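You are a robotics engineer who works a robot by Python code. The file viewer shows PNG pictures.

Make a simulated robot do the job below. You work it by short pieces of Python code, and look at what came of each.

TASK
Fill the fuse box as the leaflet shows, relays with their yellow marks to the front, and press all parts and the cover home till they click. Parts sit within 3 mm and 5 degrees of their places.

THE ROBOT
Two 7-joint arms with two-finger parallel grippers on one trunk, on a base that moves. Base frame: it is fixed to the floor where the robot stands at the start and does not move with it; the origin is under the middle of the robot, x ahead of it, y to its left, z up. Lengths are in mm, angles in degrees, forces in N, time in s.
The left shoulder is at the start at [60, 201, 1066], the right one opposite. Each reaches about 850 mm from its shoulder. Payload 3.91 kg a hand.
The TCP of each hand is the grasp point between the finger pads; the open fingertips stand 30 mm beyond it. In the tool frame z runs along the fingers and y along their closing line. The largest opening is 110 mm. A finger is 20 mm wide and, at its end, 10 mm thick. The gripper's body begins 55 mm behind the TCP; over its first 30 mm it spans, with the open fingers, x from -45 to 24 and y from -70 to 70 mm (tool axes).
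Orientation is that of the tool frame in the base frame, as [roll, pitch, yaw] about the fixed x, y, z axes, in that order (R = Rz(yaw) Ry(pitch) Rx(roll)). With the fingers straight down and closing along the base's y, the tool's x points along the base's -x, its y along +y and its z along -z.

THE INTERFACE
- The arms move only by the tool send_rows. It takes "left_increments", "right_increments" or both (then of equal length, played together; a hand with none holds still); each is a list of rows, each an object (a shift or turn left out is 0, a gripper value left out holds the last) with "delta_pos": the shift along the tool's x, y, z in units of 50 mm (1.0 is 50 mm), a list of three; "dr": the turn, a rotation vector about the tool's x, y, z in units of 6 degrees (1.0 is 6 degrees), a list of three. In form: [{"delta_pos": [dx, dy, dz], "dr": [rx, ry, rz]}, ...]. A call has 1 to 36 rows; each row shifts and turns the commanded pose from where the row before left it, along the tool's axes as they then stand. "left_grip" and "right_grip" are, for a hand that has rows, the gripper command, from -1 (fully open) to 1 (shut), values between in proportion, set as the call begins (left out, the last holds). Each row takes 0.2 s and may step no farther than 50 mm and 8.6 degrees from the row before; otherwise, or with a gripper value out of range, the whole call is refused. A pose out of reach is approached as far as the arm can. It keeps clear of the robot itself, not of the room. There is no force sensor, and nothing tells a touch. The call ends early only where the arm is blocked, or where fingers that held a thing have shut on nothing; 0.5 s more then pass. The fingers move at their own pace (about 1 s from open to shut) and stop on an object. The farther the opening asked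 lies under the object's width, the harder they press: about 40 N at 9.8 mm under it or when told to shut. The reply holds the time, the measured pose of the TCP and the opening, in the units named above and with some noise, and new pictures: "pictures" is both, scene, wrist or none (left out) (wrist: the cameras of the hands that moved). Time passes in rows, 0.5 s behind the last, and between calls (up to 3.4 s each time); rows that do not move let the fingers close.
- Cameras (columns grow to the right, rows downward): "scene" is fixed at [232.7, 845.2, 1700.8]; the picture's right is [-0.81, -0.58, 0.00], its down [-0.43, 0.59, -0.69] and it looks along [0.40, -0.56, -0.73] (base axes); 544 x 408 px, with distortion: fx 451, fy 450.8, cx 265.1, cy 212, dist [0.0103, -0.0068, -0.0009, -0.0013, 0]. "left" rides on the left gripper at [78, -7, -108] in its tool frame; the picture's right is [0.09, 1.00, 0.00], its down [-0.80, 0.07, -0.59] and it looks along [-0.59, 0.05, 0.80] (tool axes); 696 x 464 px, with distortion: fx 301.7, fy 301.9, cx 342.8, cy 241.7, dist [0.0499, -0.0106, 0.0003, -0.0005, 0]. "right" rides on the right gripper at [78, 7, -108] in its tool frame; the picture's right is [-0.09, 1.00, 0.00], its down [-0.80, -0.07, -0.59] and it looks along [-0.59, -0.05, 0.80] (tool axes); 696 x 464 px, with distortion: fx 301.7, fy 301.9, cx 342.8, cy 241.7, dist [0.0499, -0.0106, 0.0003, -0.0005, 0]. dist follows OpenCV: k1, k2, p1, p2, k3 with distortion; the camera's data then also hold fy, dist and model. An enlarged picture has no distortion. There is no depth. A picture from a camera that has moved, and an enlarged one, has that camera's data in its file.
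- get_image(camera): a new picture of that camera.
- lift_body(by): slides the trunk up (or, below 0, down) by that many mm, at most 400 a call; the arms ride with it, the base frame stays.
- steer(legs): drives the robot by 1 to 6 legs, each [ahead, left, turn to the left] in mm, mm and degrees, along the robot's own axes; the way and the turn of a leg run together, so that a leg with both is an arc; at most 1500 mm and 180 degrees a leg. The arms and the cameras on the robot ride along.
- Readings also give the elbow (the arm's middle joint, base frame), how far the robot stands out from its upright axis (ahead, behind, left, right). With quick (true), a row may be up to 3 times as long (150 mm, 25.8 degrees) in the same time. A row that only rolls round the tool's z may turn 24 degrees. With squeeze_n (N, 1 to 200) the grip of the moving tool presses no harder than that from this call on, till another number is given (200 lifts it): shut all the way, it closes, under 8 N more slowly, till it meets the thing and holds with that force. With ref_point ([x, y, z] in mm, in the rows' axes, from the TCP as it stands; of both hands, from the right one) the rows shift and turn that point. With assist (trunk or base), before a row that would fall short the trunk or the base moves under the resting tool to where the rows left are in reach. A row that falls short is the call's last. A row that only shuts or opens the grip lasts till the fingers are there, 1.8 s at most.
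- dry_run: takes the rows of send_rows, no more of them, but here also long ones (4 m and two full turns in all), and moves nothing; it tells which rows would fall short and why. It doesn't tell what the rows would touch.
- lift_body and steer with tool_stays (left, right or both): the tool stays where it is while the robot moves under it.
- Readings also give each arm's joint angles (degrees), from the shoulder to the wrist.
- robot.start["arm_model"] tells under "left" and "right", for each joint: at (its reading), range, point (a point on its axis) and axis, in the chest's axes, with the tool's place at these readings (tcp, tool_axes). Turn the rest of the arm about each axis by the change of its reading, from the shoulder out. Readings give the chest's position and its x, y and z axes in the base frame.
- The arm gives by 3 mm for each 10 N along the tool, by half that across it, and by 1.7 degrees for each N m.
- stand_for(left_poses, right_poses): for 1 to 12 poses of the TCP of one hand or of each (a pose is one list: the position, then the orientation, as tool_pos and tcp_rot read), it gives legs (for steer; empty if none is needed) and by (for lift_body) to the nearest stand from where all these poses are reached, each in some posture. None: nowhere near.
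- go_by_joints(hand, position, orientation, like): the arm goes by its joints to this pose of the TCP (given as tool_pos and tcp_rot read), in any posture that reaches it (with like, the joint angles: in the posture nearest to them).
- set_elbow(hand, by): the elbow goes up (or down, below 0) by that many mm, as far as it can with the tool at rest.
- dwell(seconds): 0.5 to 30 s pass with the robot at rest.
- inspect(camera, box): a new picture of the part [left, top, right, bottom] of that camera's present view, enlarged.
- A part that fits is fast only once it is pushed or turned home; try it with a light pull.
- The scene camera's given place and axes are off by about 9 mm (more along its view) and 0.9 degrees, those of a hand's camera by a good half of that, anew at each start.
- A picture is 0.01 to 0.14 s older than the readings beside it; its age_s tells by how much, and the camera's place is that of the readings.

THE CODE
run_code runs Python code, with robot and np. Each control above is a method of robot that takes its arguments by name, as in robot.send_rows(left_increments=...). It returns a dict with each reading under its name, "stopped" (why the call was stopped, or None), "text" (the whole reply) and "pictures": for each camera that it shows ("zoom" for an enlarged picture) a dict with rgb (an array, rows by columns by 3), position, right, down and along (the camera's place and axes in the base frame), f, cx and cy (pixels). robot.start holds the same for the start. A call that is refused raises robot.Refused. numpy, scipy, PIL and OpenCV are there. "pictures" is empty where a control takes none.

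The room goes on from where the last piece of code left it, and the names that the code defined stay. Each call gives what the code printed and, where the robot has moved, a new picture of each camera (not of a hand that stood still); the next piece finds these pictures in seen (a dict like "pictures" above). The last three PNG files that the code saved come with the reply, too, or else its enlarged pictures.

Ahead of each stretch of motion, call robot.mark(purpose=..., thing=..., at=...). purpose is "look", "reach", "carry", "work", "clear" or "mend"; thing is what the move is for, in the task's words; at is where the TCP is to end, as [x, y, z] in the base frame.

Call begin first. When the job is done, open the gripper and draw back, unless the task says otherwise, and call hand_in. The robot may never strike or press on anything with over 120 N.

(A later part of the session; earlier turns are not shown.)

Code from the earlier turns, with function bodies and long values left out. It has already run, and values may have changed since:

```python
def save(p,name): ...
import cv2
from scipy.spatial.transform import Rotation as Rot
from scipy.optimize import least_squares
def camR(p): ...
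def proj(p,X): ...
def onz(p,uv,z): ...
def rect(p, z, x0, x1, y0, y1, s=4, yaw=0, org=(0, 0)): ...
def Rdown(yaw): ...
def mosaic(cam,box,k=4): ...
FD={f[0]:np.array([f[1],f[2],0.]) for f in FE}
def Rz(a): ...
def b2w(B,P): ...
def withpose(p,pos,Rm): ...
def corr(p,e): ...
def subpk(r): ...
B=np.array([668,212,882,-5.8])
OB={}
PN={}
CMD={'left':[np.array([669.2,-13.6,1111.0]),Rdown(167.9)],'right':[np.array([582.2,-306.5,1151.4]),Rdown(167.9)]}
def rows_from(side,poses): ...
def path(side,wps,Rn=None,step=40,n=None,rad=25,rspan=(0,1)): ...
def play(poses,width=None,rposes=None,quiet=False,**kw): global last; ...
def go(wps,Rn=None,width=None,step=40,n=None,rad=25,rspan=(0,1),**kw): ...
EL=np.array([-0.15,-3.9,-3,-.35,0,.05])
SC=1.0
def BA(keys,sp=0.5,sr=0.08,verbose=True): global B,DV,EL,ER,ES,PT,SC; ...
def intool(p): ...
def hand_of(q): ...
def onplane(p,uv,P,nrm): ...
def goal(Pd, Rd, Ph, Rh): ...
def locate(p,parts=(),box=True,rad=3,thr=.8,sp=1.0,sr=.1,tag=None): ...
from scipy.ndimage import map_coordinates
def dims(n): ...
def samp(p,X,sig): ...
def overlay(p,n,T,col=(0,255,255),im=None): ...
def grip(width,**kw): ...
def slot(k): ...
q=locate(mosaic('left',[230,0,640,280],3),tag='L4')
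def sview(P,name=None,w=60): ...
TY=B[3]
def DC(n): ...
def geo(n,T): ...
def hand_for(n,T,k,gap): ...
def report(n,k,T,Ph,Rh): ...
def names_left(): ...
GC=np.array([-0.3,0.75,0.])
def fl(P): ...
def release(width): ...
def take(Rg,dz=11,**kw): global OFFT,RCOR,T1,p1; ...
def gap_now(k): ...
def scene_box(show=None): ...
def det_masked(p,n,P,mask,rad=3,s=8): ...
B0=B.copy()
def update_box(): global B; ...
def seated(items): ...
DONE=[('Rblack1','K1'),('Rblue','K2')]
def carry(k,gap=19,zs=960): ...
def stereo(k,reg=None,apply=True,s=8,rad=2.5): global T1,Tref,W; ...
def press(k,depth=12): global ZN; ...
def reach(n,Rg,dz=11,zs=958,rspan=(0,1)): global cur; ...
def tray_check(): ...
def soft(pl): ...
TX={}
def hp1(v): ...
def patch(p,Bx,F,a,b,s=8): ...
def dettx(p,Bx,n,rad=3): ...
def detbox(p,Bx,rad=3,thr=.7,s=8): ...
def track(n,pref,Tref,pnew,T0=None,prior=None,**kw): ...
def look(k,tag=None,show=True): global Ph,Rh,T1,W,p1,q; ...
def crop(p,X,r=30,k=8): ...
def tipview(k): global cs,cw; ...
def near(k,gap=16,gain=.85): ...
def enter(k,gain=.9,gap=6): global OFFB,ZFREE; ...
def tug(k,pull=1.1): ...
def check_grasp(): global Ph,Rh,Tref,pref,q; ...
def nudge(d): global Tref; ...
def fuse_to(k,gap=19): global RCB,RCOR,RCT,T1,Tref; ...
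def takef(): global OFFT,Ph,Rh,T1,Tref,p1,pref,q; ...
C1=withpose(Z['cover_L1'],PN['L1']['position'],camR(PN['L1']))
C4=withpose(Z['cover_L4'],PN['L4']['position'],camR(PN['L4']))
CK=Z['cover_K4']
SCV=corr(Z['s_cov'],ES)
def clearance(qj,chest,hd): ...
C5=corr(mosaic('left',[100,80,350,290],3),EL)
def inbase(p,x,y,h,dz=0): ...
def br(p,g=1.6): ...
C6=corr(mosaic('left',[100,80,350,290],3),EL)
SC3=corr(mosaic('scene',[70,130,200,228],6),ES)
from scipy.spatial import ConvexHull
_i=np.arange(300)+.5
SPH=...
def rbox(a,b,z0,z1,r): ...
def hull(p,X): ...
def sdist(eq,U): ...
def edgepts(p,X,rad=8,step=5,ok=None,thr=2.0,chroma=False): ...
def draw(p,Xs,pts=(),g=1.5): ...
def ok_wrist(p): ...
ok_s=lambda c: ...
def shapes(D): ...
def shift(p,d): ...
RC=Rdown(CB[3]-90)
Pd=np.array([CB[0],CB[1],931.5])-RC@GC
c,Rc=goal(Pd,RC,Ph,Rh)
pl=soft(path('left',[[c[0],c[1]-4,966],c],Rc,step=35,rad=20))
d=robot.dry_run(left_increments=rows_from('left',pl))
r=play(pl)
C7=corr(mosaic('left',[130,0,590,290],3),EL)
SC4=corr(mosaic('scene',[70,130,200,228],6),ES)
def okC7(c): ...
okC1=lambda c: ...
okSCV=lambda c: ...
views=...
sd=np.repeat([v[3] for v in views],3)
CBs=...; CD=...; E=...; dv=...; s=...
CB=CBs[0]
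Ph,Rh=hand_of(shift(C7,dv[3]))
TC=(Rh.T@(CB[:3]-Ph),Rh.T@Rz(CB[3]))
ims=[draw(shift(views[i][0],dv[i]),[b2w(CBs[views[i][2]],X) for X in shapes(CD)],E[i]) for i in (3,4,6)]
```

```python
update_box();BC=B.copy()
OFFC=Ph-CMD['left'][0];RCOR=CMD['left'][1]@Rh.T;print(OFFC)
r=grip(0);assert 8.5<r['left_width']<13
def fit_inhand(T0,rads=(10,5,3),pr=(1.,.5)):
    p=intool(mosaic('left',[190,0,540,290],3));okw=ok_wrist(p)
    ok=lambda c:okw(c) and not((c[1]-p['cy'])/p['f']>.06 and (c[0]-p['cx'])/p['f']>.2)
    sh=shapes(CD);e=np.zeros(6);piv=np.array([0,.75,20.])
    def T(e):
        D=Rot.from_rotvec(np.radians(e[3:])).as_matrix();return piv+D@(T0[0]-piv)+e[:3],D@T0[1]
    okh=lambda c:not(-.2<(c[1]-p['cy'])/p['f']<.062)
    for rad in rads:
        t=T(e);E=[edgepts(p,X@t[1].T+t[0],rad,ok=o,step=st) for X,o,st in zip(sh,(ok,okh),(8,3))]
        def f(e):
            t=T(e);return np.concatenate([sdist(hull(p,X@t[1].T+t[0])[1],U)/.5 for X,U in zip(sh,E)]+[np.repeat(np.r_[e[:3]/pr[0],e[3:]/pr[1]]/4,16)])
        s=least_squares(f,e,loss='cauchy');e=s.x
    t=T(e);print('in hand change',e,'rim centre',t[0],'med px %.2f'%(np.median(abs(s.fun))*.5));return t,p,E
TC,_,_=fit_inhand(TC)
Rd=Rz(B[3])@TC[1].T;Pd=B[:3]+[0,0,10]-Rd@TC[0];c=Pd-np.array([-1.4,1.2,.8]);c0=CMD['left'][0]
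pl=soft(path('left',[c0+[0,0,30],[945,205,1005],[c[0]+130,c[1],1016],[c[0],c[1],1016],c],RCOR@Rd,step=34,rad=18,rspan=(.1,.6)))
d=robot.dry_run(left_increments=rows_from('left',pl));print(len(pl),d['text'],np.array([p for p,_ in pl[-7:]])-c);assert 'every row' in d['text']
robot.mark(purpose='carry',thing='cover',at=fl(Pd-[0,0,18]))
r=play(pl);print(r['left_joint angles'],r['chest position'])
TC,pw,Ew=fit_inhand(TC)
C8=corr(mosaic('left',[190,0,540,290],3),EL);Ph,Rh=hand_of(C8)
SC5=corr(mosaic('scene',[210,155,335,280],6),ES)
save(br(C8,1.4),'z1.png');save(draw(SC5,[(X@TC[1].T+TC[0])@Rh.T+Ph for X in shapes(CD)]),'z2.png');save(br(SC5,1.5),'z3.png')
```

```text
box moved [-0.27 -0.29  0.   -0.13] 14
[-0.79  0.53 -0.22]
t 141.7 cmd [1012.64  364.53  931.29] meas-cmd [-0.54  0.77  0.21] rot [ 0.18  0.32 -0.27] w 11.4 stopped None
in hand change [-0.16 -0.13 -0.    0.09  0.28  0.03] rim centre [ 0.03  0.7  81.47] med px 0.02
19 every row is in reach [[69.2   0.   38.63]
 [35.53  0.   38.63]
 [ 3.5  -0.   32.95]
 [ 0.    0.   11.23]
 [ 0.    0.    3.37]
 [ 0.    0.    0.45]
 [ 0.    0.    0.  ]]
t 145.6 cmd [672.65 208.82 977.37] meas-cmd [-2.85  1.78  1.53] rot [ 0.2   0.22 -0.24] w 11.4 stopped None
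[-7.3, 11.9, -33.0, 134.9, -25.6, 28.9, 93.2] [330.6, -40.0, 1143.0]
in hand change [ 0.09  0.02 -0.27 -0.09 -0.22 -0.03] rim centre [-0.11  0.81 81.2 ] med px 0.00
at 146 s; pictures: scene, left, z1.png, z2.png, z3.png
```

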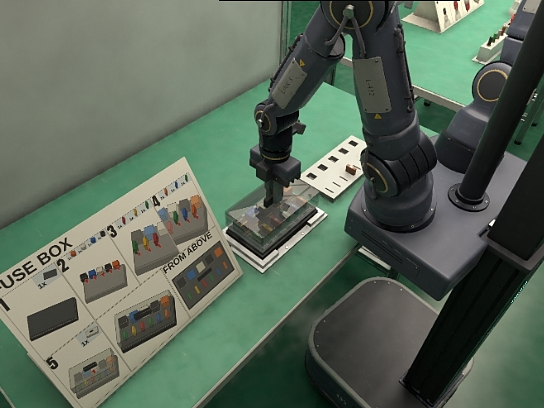

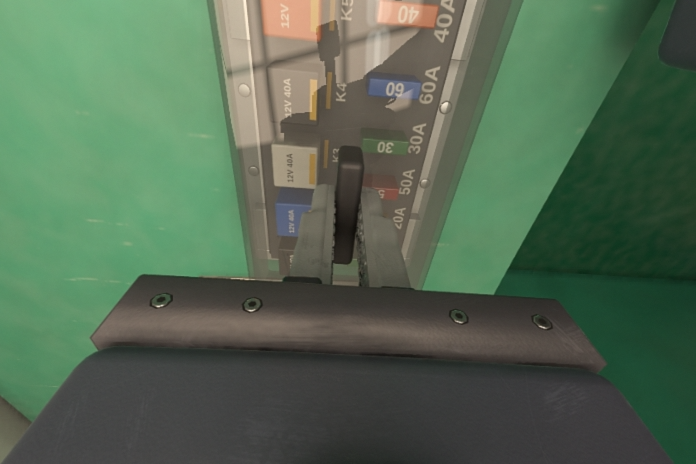

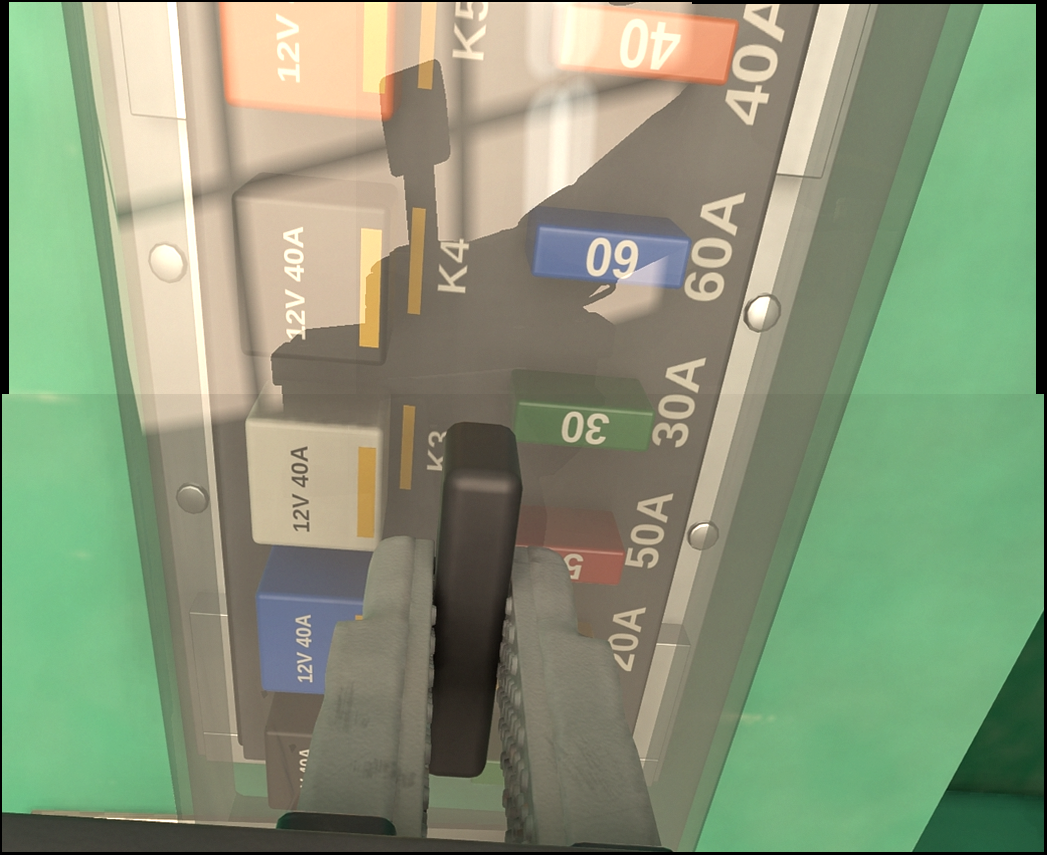

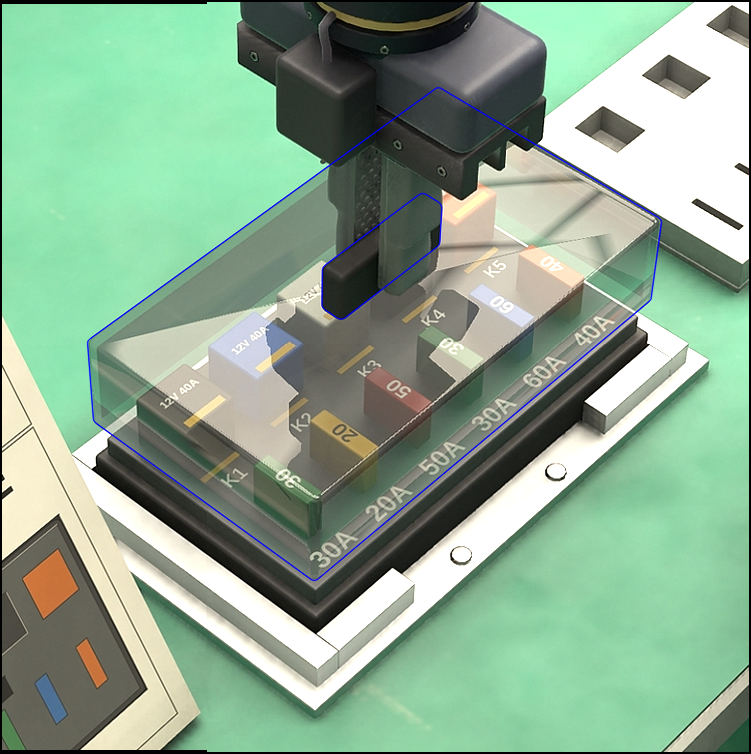

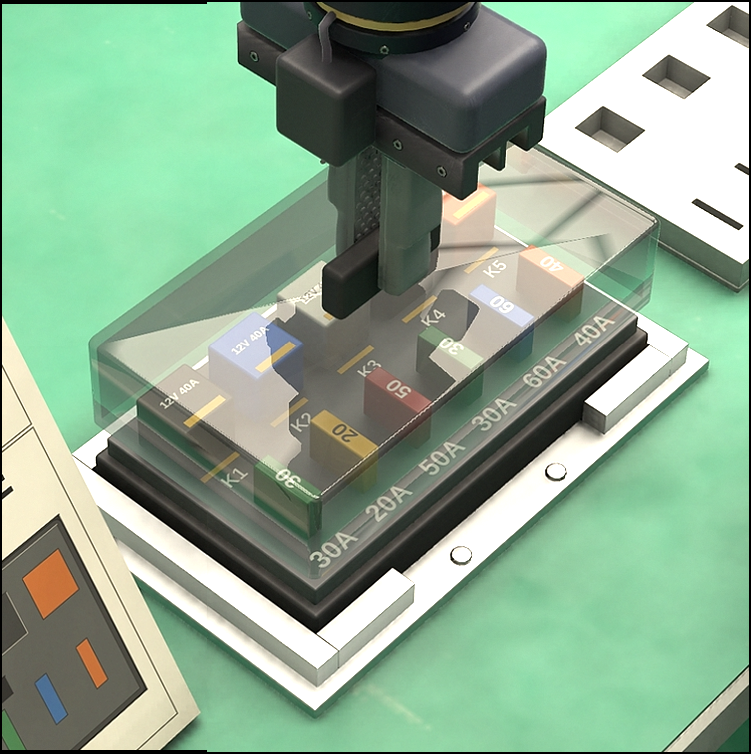

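```python
def dettx(p,Bx,n,rad=3):
    F=FD[n];T,a,b=TX[n];im=patch(p,Bx,F,a+rad,b+rad)
    if im.std()<1: return None
    k=subpk(cv2.matchTemplate(im,T,cv2.TM_CCOEFF_NORMED))
    if k is None or k[2]<.8: return None
    return proj(p,b2w(Bx,F*SC+[-k[0]/8,-k[1]/8,0]))[0]
def cover_look(show=True):
    global Ph,Rh,TC,WC,q
    TC,_,_=fit_inhand(TC,rads=(6,3));q=locate(mosaic('left',[190,0,540,290],3),[],sp=1.5,sr=.08);Ph,Rh=hand_of(q)
    WC=(Ph+Rh@TC[0],Rh@TC[1]);print('wrist: rim centre vs box',(WC[0]-B[:3])@Rz(B[3]),'turn',np.degrees(Rot.from_matrix(Rz(B[3]).T@WC[1]).as_rotvec()),'true-cmd',Ph-CMD['left'][0])
    return cover_scene(WC,show)
def cover_scene(W0,show=True,pr=(.5,.2)):
    sv=corr(mosaic('scene',[210,155,335,280],6),ES);sh=shapes(CD);e=np.zeros(6)
    T=lambda e:(W0[0]+e[:3],Rot.from_rotvec(np.radians(e[3:])).as_matrix()@W0[1])
    for rad in (4,2.5):
        t=T(e);E=[edgepts(sv,X@t[1].T+t[0],rad,step=4,ok=o) for X,o in zip(sh,(lambda c:not(c[1]<215 and 315<c[0]<545),lambda c:c[0]<375))]
        def f(e):
            t=T(e);return np.concatenate([sdist(hull(sv,X@t[1].T+t[0])[1],U)/.5 for X,U in zip(sh,E)]+[np.repeat(np.r_[e[:3]/pr[0],e[3:]/pr[1]],16)])
        e=least_squares(f,e,loss='cauchy').x
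    t=T(e);print('scene: rim centre vs box',(t[0]-B[:3])@Rz(B[3]),'turn',np.degrees(Rot.from_matrix(Rz(B[3]).T@t[1]).as_rotvec()))
    if show: save(br(sv,1.5),'z1.png')
    return sv
cover_look(False)
ims=[]
for k,(x0,x1,y0,y1) in [('P_Rblack2',(45,70,-110,-85)),('P_Rblack2',(-70,-45,-110,-85)),('P_f30a',(-70,-45,85,110)),('P_f40',(-70,-45,-110,-85))]:
    ob=OB[k];F=np.array([FD[n]*SC for n in ob]);X=np.array([onz(PN[k],ob[n],B[2]) for n in ob]);x=least_squares(lambda x:(b2w(np.array([x[0],x[1],B[2],x[2]]),F)-X).ravel(),B[[0,1,3]]).x
    im=br({'rgb':rect(PN[k],B[2],x0,x1,y0,y1,s=16,yaw=x[2],org=x[:2])},1.5).copy()
    for xx in(56,-56):
        if x0<xx<x1: im[int((x1-xx)*16),::6]=(0,255,255)
    for yy in(99,-99):
        if y0<yy<y1: im[::6,int((y1-yy)*16)]=(0,255,255)
    ims.append(im);print(k,(PN[k]['position']-B[:3])@Rz(B[3]))
save(np.hstack(ims),'z1.png')
s0=PN['S0'];X=onz(s0,(285,770),B0[2]);cr=crop(s0,X-[0,0,12],60,5);nn=Rz(TY)@np.array([1,-1,0.])
Xc=onz(cr,(302,199),B0[2]);print('step depth',onplane(cr,(302,275),Xc,nn)-Xc)
```

```text
in hand change [-0.  0. -0.  0. -0. -0.] rim centre [-0.11  0.81 81.2 ] med px 0.00
locate 6 rms px 0.27 dev [ 0.19  0.45 -0.34 -0.03  0.02 -0.06]
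wrist: rim centre vs box [-0.89  1.37 10.61] turn [ 0.27  0.13 -0.08] true-cmd [-1.98  2.43  1.13]
scene: rim centre vs box [-0.97  2.07 10.58] turn [ 0.33 -0.16 -0.17]
P_Rblack2 [  39.82 -119.37  170.72]
P_Rblack2 [  39.82 -119.37  170.72]
P_f30a [-105.47   70.18  172.21]
P_f40 [-105.16  -89.57  168.04]
step depth [-0.04 -0.04 -9.28]
at 146 s; pictures: z1.png
```

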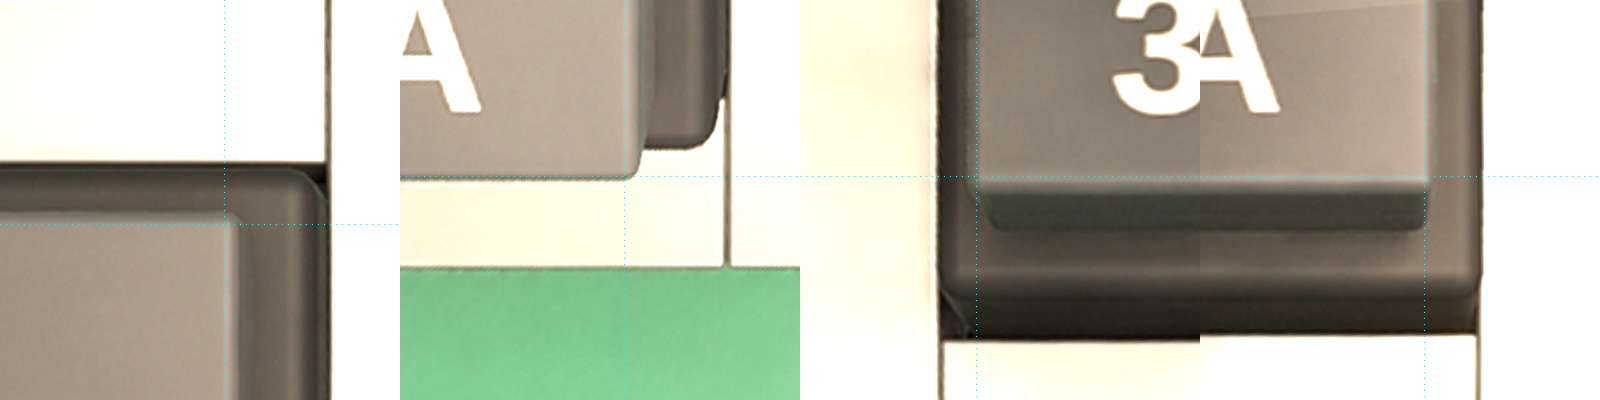

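```python
def cover_goal(gap,gain=.9,bias=(0,0)):
    Rd=Rz(B[3])@TC[1].T;Pd=B[:3]+Rz(B[3])@np.r_[bias,gap]-Rd@TC[0];c,Rc=goal(Pd,Rd,Ph,Rh);c0,R0_=CMD['left']
    c[:2]=c0[:2]+gain*(c[:2]-c0[:2]);return c,Rot.from_rotvec(gain*Rot.from_matrix(Rc@R0_.T).as_rotvec()).as_matrix()@R0_
c,Rc=cover_goal(3,gain=.95,bias=(0,-.25));c0=CMD['left'][0]
play([(c0+(c-c0)*[1,1,.7],Rc),(c,Rc)]);_=cover_look()
```

```text
t 146.9 cmd [673.19 207.58 969.77] meas-cmd [-1.09  2.72  0.23] rot [ 0.16  0.25 -0.41] w 11.4 stopped None
in hand change [ 0.01 -0.   -0.01  0.01 -0.01  0.01] rim centre [-0.11  0.8  81.2 ] med px 0.01
locate 8 rms px 0.28 dev [ 0.47  0.58  0.91 -0.05  0.03 -0.12]
wrist: rim centre vs box [ 0.42 -0.3   1.8 ] turn [-0.06 -0.03 -0.08] true-cmd [-1.58  2.36 -0.07]
scene: rim centre vs box [0.3  0.65 1.74] turn [ 0.31 -0.4   0.05]
at 147 s; pictures: scene, left, z1.png
```

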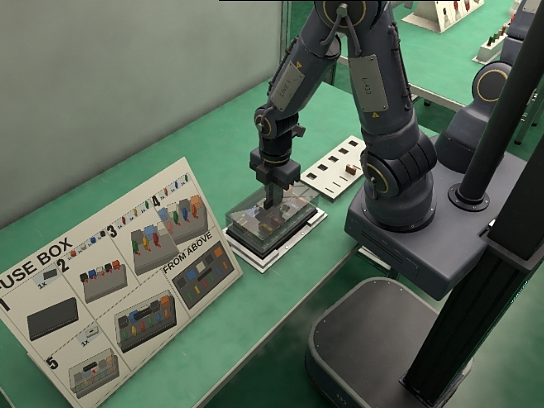

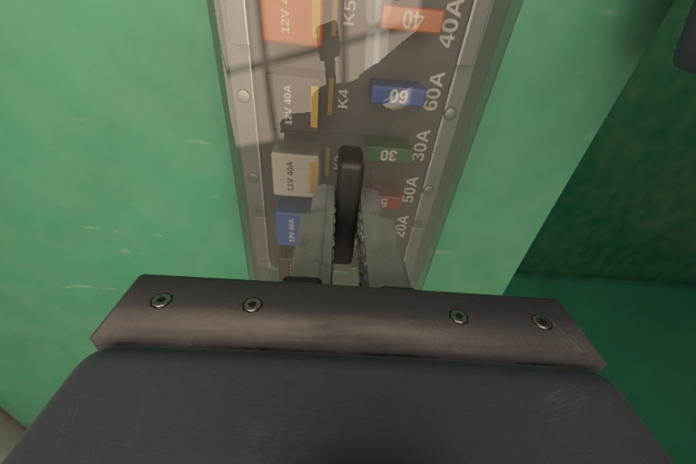

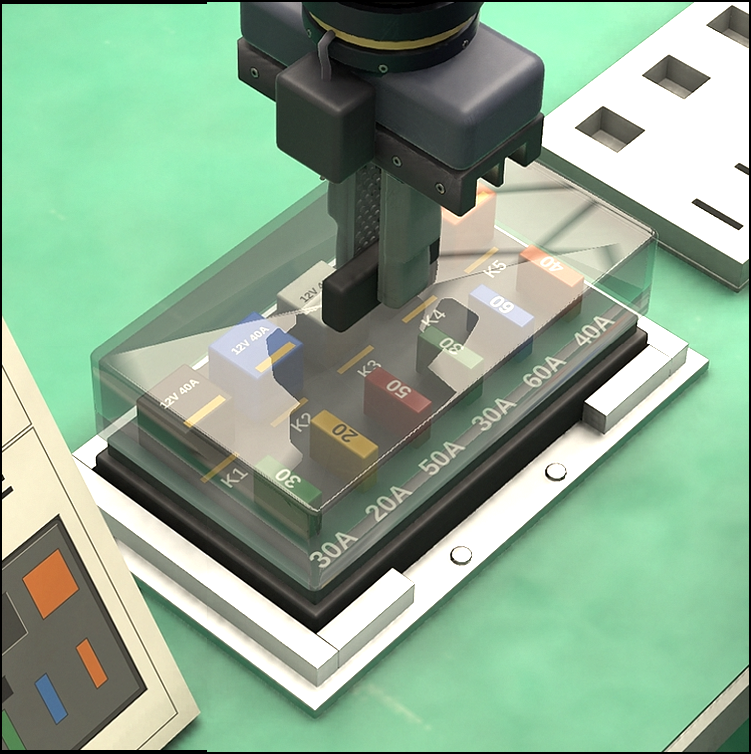

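```python
ZFREE=0.5
c,Rc=cover_goal(-7,gain=.8,bias=(0,-.45));c0=CMD['left'][0]
robot.mark(purpose='work',thing='cover',at=fl(Ph-[0,0,11.5]))
play([(np.r_[c[:2],z],Rc) for z in np.linspace(c0[2]-.7,c[2],4)]);_=cover_look()
```

```text
t 148.1 cmd [672.87 207.42 960.97] meas-cmd [-0.87  1.78  1.53] rot [ 0.12  0.33 -0.38] w 11.4 stopped None
in hand change [-0.02  0.02  0.01 -0.04  0.01  0.01] rim centre [-0.13  0.85 81.2 ] med px 0.00
locate 8 rms px 0.27 dev [ 1.5  -0.05  0.03 -0.03  0.03 -0.1 ]
wrist: rim centre vs box [ 0.54  0.36 -7.41] turn [-0.03  0.06  0.01] true-cmd [-0.94  3.08 -0.47]
scene: rim centre vs box [ 0.48  1.38 -7.54] turn [ 0.32 -0.16  0.17]
at 148 s; pictures: scene, left, z1.png
```

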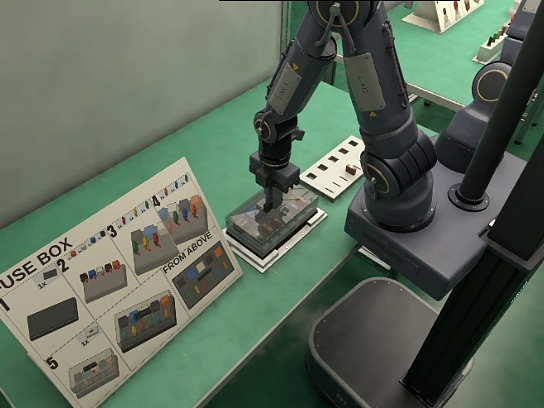

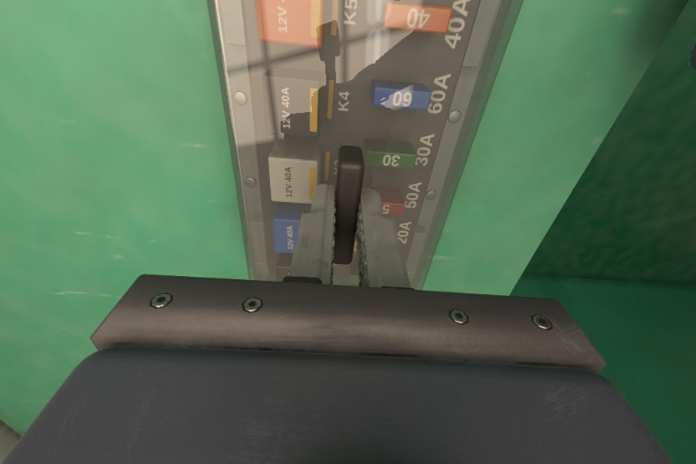

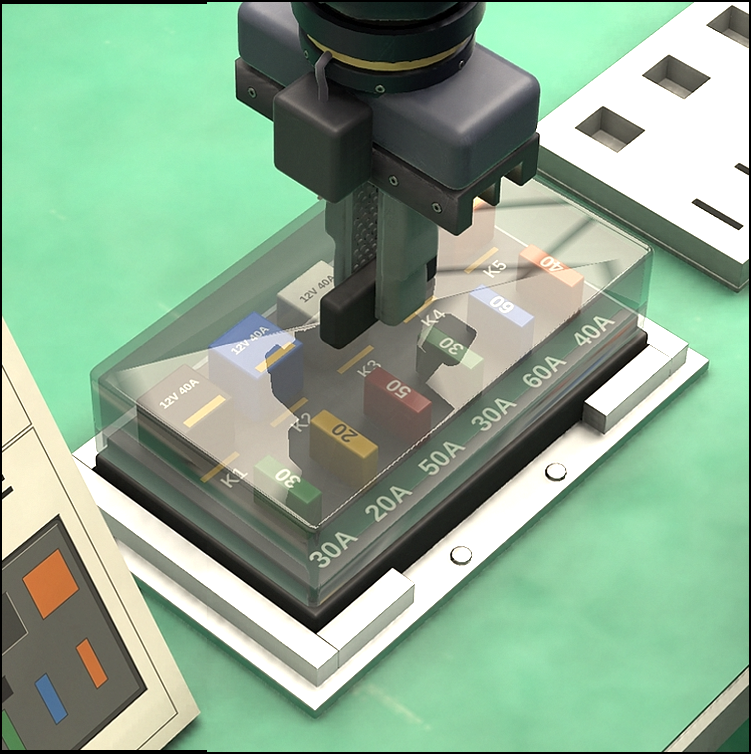

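```python
ZFREE=-0.3
c,Rc=cover_goal(-19,gain=.8,bias=(0,-.4));c0=CMD['left'][0]
play([(np.r_[c[:2],z],Rc) for z in np.linspace(c0[2]-1.5,c[2],4)]);_=cover_look()
print('press N about %.0f'%(((Ph-CMD['left'][0])[2]-ZFREE)/.3))
```

```text
t 149.2 cmd [672.3  206.84 949.38] meas-cmd [-0.    2.06  8.72] rot [ 0.09  0.28 -0.37] w 11.4 stopped None
in hand change [ 0.04  0.   -0.01  0.01  0.03  0.04] rim centre [-0.06  0.85 81.19] med px 0.01
locate 6 rms px 0.11 dev [ 0.05 -0.09  0.3  -0.03  0.06 -0.15]
wrist: rim centre vs box [ -0.    -0.31 -10.63] turn [ 0.03 -0.01 -0.04] true-cmd [-1.08  3.01  7.88]
scene: rim centre vs box [ -0.16   1.07 -10.54] turn [ 0.35 -0.37  0.09]
press N about 27
at 149 s; pictures: scene, left, z1.png
```

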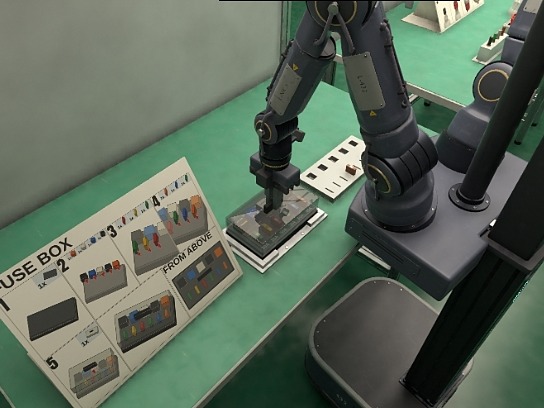

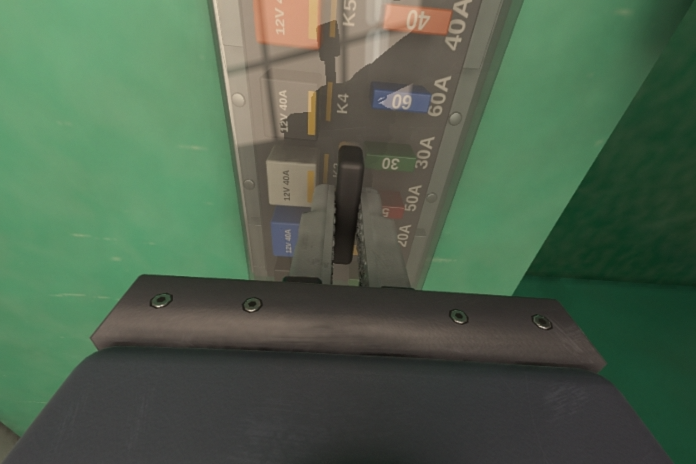

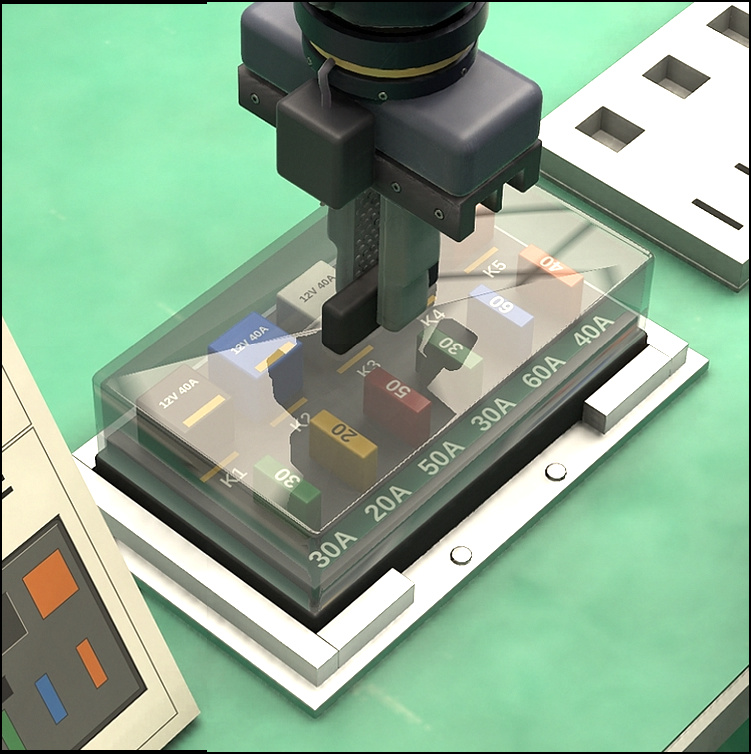

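```python
go([CMD['left'][0]-[0,0,5.5]],n=2);_=cover_look(False)
print('press N about %.0f'%(((Ph-CMD['left'][0])[2]-ZFREE)/.3))
SP0=corr(mosaic('scene',[222,200,332,275],6),ES);save(crop(SP0,b2w(B,[-58,101,-10])[0],60,5),'z1.png')
```

```text
t 149.9 cmd [672.3  206.84 943.88] meas-cmd [-0.1   2.06 14.22] rot [ 0.17  0.07 -0.37] w 11.4 stopped None
in hand change [ 0.    0.   -0.04 -0.12  0.08  0.03] rim centre [ 0.03  0.97 81.15] med px 0.01
locate 6 rms px 0.11 dev [ 0.12 -0.17  0.28 -0.03  0.07 -0.15]
wrist: rim centre vs box [  0.    -0.33 -10.63] turn [ 0.03 -0.02 -0.04] true-cmd [-1.13  2.97 13.34]
scene: rim centre vs box [ -0.16   1.09 -10.54] turn [ 0.38 -0.4   0.11]
press N about 45
at 150 s; pictures: scene, z1.png
```

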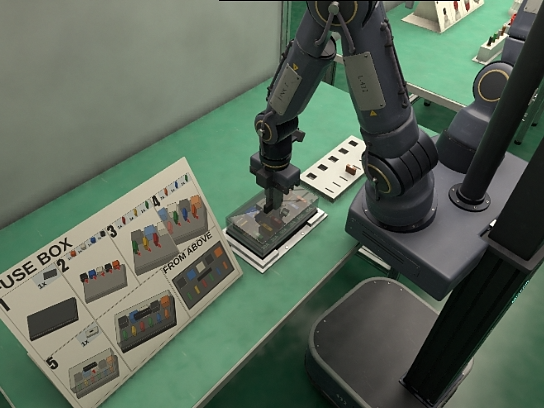

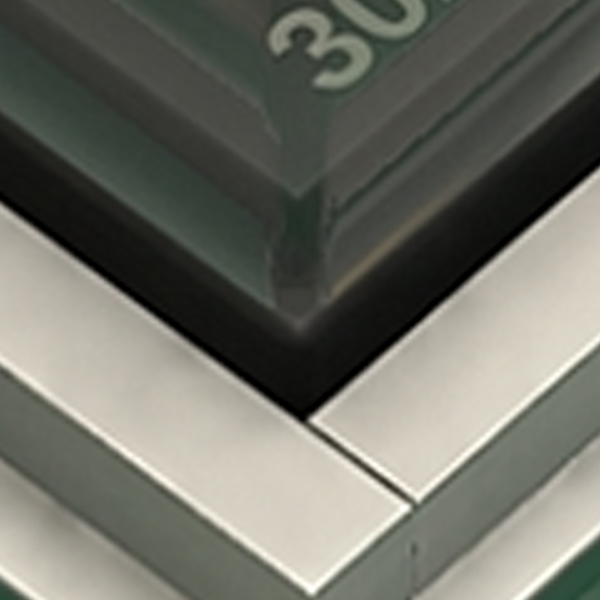

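```python
c0,Rc=CMD['left'];ZN=Ph[2]-ZFREE
play([(np.r_[c0[:2],z],Rc) for z in (ZN-4,ZN,ZN+2.3)]);_=cover_look()
SP1=corr(mosaic('scene',[222,200,332,275],6),ES)
o0,o1=detbox(SP0,B,thr=.65),detbox(SP1,B,thr=.65)
print({k:((onz(SP1,o1[k],B[2])-onz(SP0,o0[k],B[2]))@Rz(TY))[:2].round(2).tolist() for k in o0 if k in o1})
save(np.hstack([crop(p,b2w(B,[-58,101,-10])[0],60,5)['rgb'] for p in (SP0,SP1)]),'z2.png')
```

```text
t 150.8 cmd [672.3  206.84 959.82] meas-cmd [ 0.5   1.66 -1.22] rot [ 0.39  0.25 -0.17] w 11.4 stopped None
in hand change [ 0.   -0.01 -0.01  0.05  0.03  0.01] rim centre [ 0.06  0.91 81.15] med px 0.00
locate 6 rms px 0.11 dev [ 0.13  0.41 -0.24  0.01  0.03 -0.07]
wrist: rim centre vs box [ -0.07  -0.29 -10.89] turn [ 0.1   0.24 -0.03] true-cmd [-0.84  2.88 -2.87]
scene: rim centre vs box [  0.16   0.81 -10.54] turn [ 0.37 -0.23  0.13]
{'A1': [0.38, -0.42], 'A2': [0.4, -0.42], 'A3': [0.41, -0.41], 'A4': [0.42, -0.4], 'A5': [0.44, -0.4], 'A6': [0.47, -0.39], 'N4': [0.38, -0.25]}
at 151 s; pictures: scene, z1.png, z2.png
```

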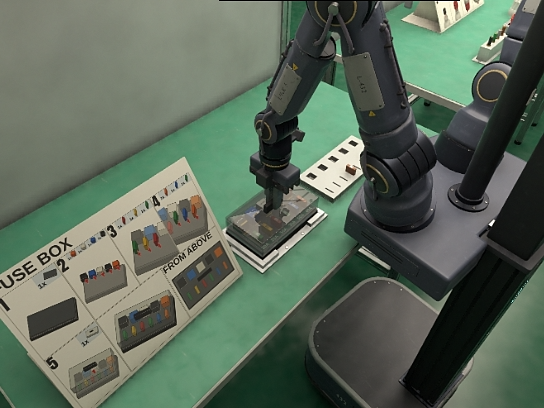

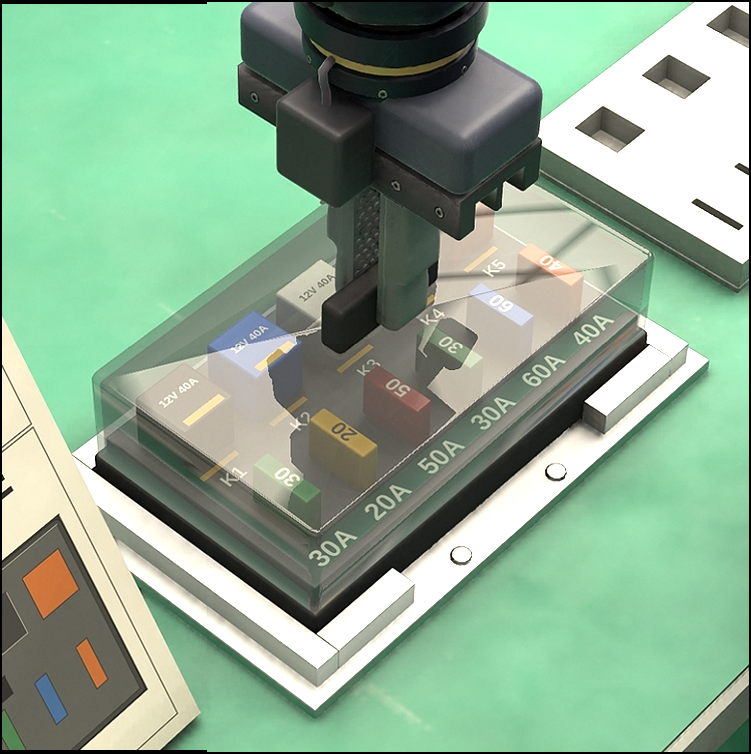

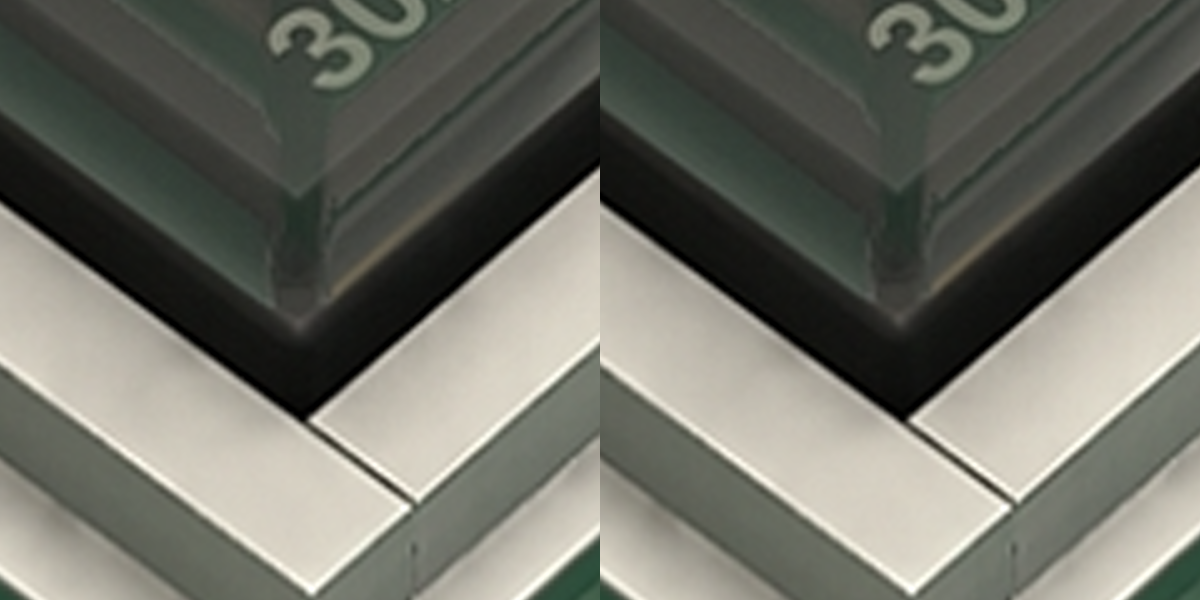

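```python
c0,Rc=CMD['left'];play([(np.r_[c0[:2],ZN-.3],Rc)])
robot.mark(purpose='clear',thing='cover',at=[700,150,1090])
grip(40)
c0=CMD['left'][0];pl=path('left',[c0+[0,0,60],[700,150,1090]],step=35,rad=25)
assert 'every row' in robot.dry_run(left_increments=rows_from('left',pl))['text']
r=play(pl,width=110);print(r['text'])
sv=cover_scene((B[:3]+[0,0,-10.6],Rz(B[3])));_=seated(DONE);tray_check()
save(br(mosaic('left',[160,0,600,290],2),1.2),'z2.png')
```

```text
t 151.3 cmd [672.3  206.84 957.22] meas-cmd [-0.2   1.86  0.88] rot [ 0.29  0.26 -0.17] w 11.4 stopped None
t 152.0 cmd [672.3  206.84 957.22] meas-cmd [-2.8   1.86  0.68] rot [ 0.3   0.36 -0.17] w 40.2 stopped None
t 153.8 cmd [ 700.  150. 1090.] meas-cmd [-1.3  0.8  1.6] rot [ 0.3   0.36 -0.07] w 109.9 stopped None
clock: 153.8
left_tool_pos: [698.7, 150.8, 1091.6]
left_tcp_rot: [179.9, 0.2, -95.9]
left_width: 109.9
left_joint angles: [-22.2, 0.0, -23.7, 123.9, -24.1, 58.0, 107.8]
left_elbow: [456.3, 259.6, 1461.5]
right_tool_pos: [650.5, -443.9, 1231.9]
right_tcp_rot: [179.9, -0.1, 167.8]
right_width: 110.0
right_joint angles: [6.8, 4.3, 4.1, 89.0, -20.4, 86.0, -1.4]
right_elbow: [346.1, -368.4, 1461.6]
left joints allow a turn about the tool's z of: [280.0, -60.0]
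trunk travel left (down, up): [-588.0, 2.0]
robot x, y, heading: [333.3, -38.1, -12.1]
stands out: [443.0, 287.0, 382.0, 398.0]
chest position: [332.0, -40.2, 1143.4]
chest axes: [[0.9776, -0.2103, -0.0011], [0.2103, 0.9776, 0.0002], [0.0011, -0.0004, 1.0]]
scene: rim centre vs box [ -0.27   0.72 -10.66] turn [ 0.29 -0.51  0.29]
box moved [-0.31 -0.42  0.    0.02] 11
K1 Rblack1 apparent offset [ 0.17 -0.08] height 0.19 score 0.94
K2 Rblue apparent offset [ 0.07 -0.23] height 0.22 score 0.78
K3 Rwhite apparent offset [ 0.01 -0.01] height 0.01 score 0.58
K4 Rblack2 apparent offset [ 0.11 -0.08] height 0.14 score 0.59
K5 Rorange apparent offset [ 0.27 -0.39] height 0.48 score 0.54
F1 f30a apparent offset [0.19 0.16] height 0.02 score 0.88
F2 f20 apparent offset [0.06 0.5 ] height -0.32 score 0.88
F3 f50 apparent offset [ 0.12 -0.11] height 0.17 score 0.86
F4 f30b apparent offset [0.22 0.24] height -0.01 score 0.75
F5 f60 apparent offset [0.42 0.26] height 0.12 score 0.78
F6 f40 apparent offset [0.22 0.02] height 0.15 score 0.79
tray {'f70': [0.0, -0.3]}
at 154 s; pictures: scene, left, z1.png, z2.png
```

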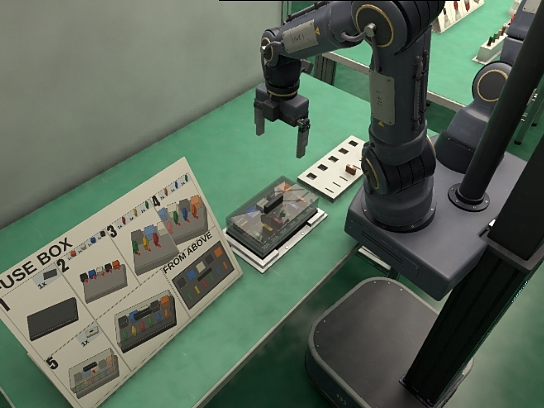

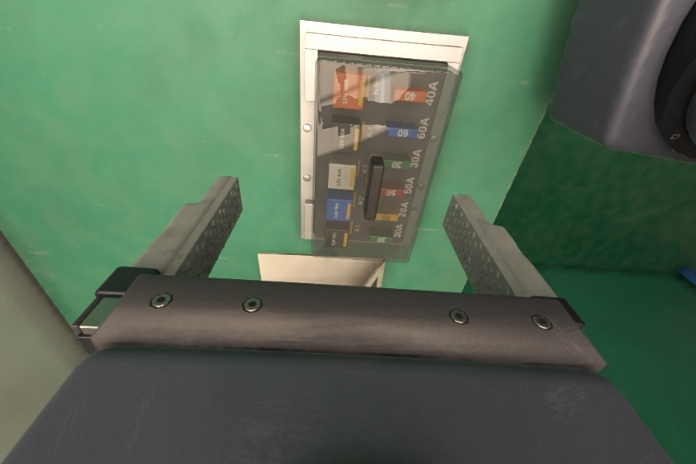

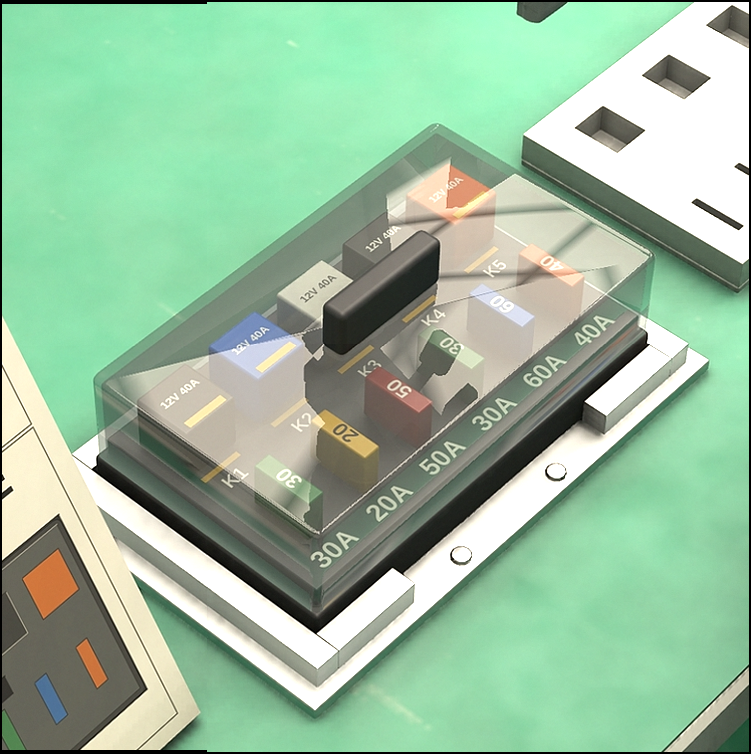

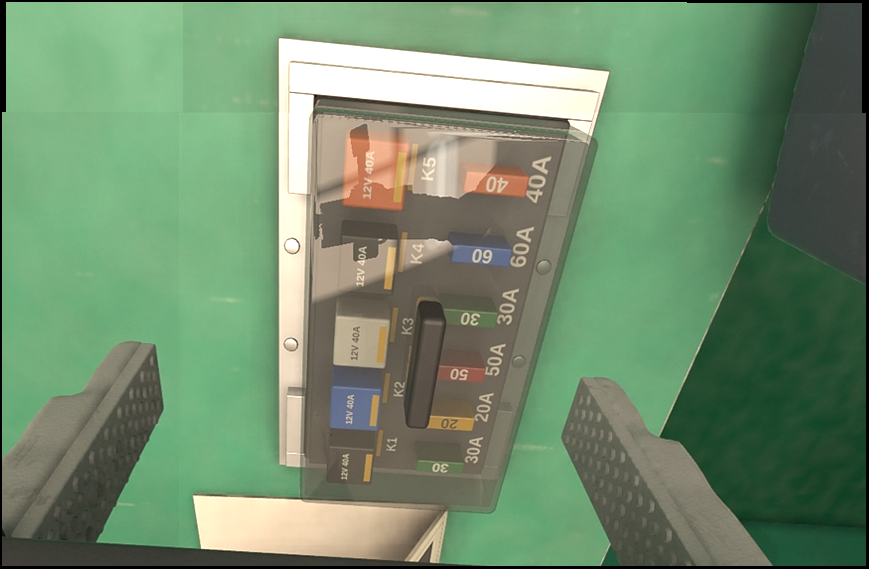

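Request:
hand_in()

```text
Handed in.
```

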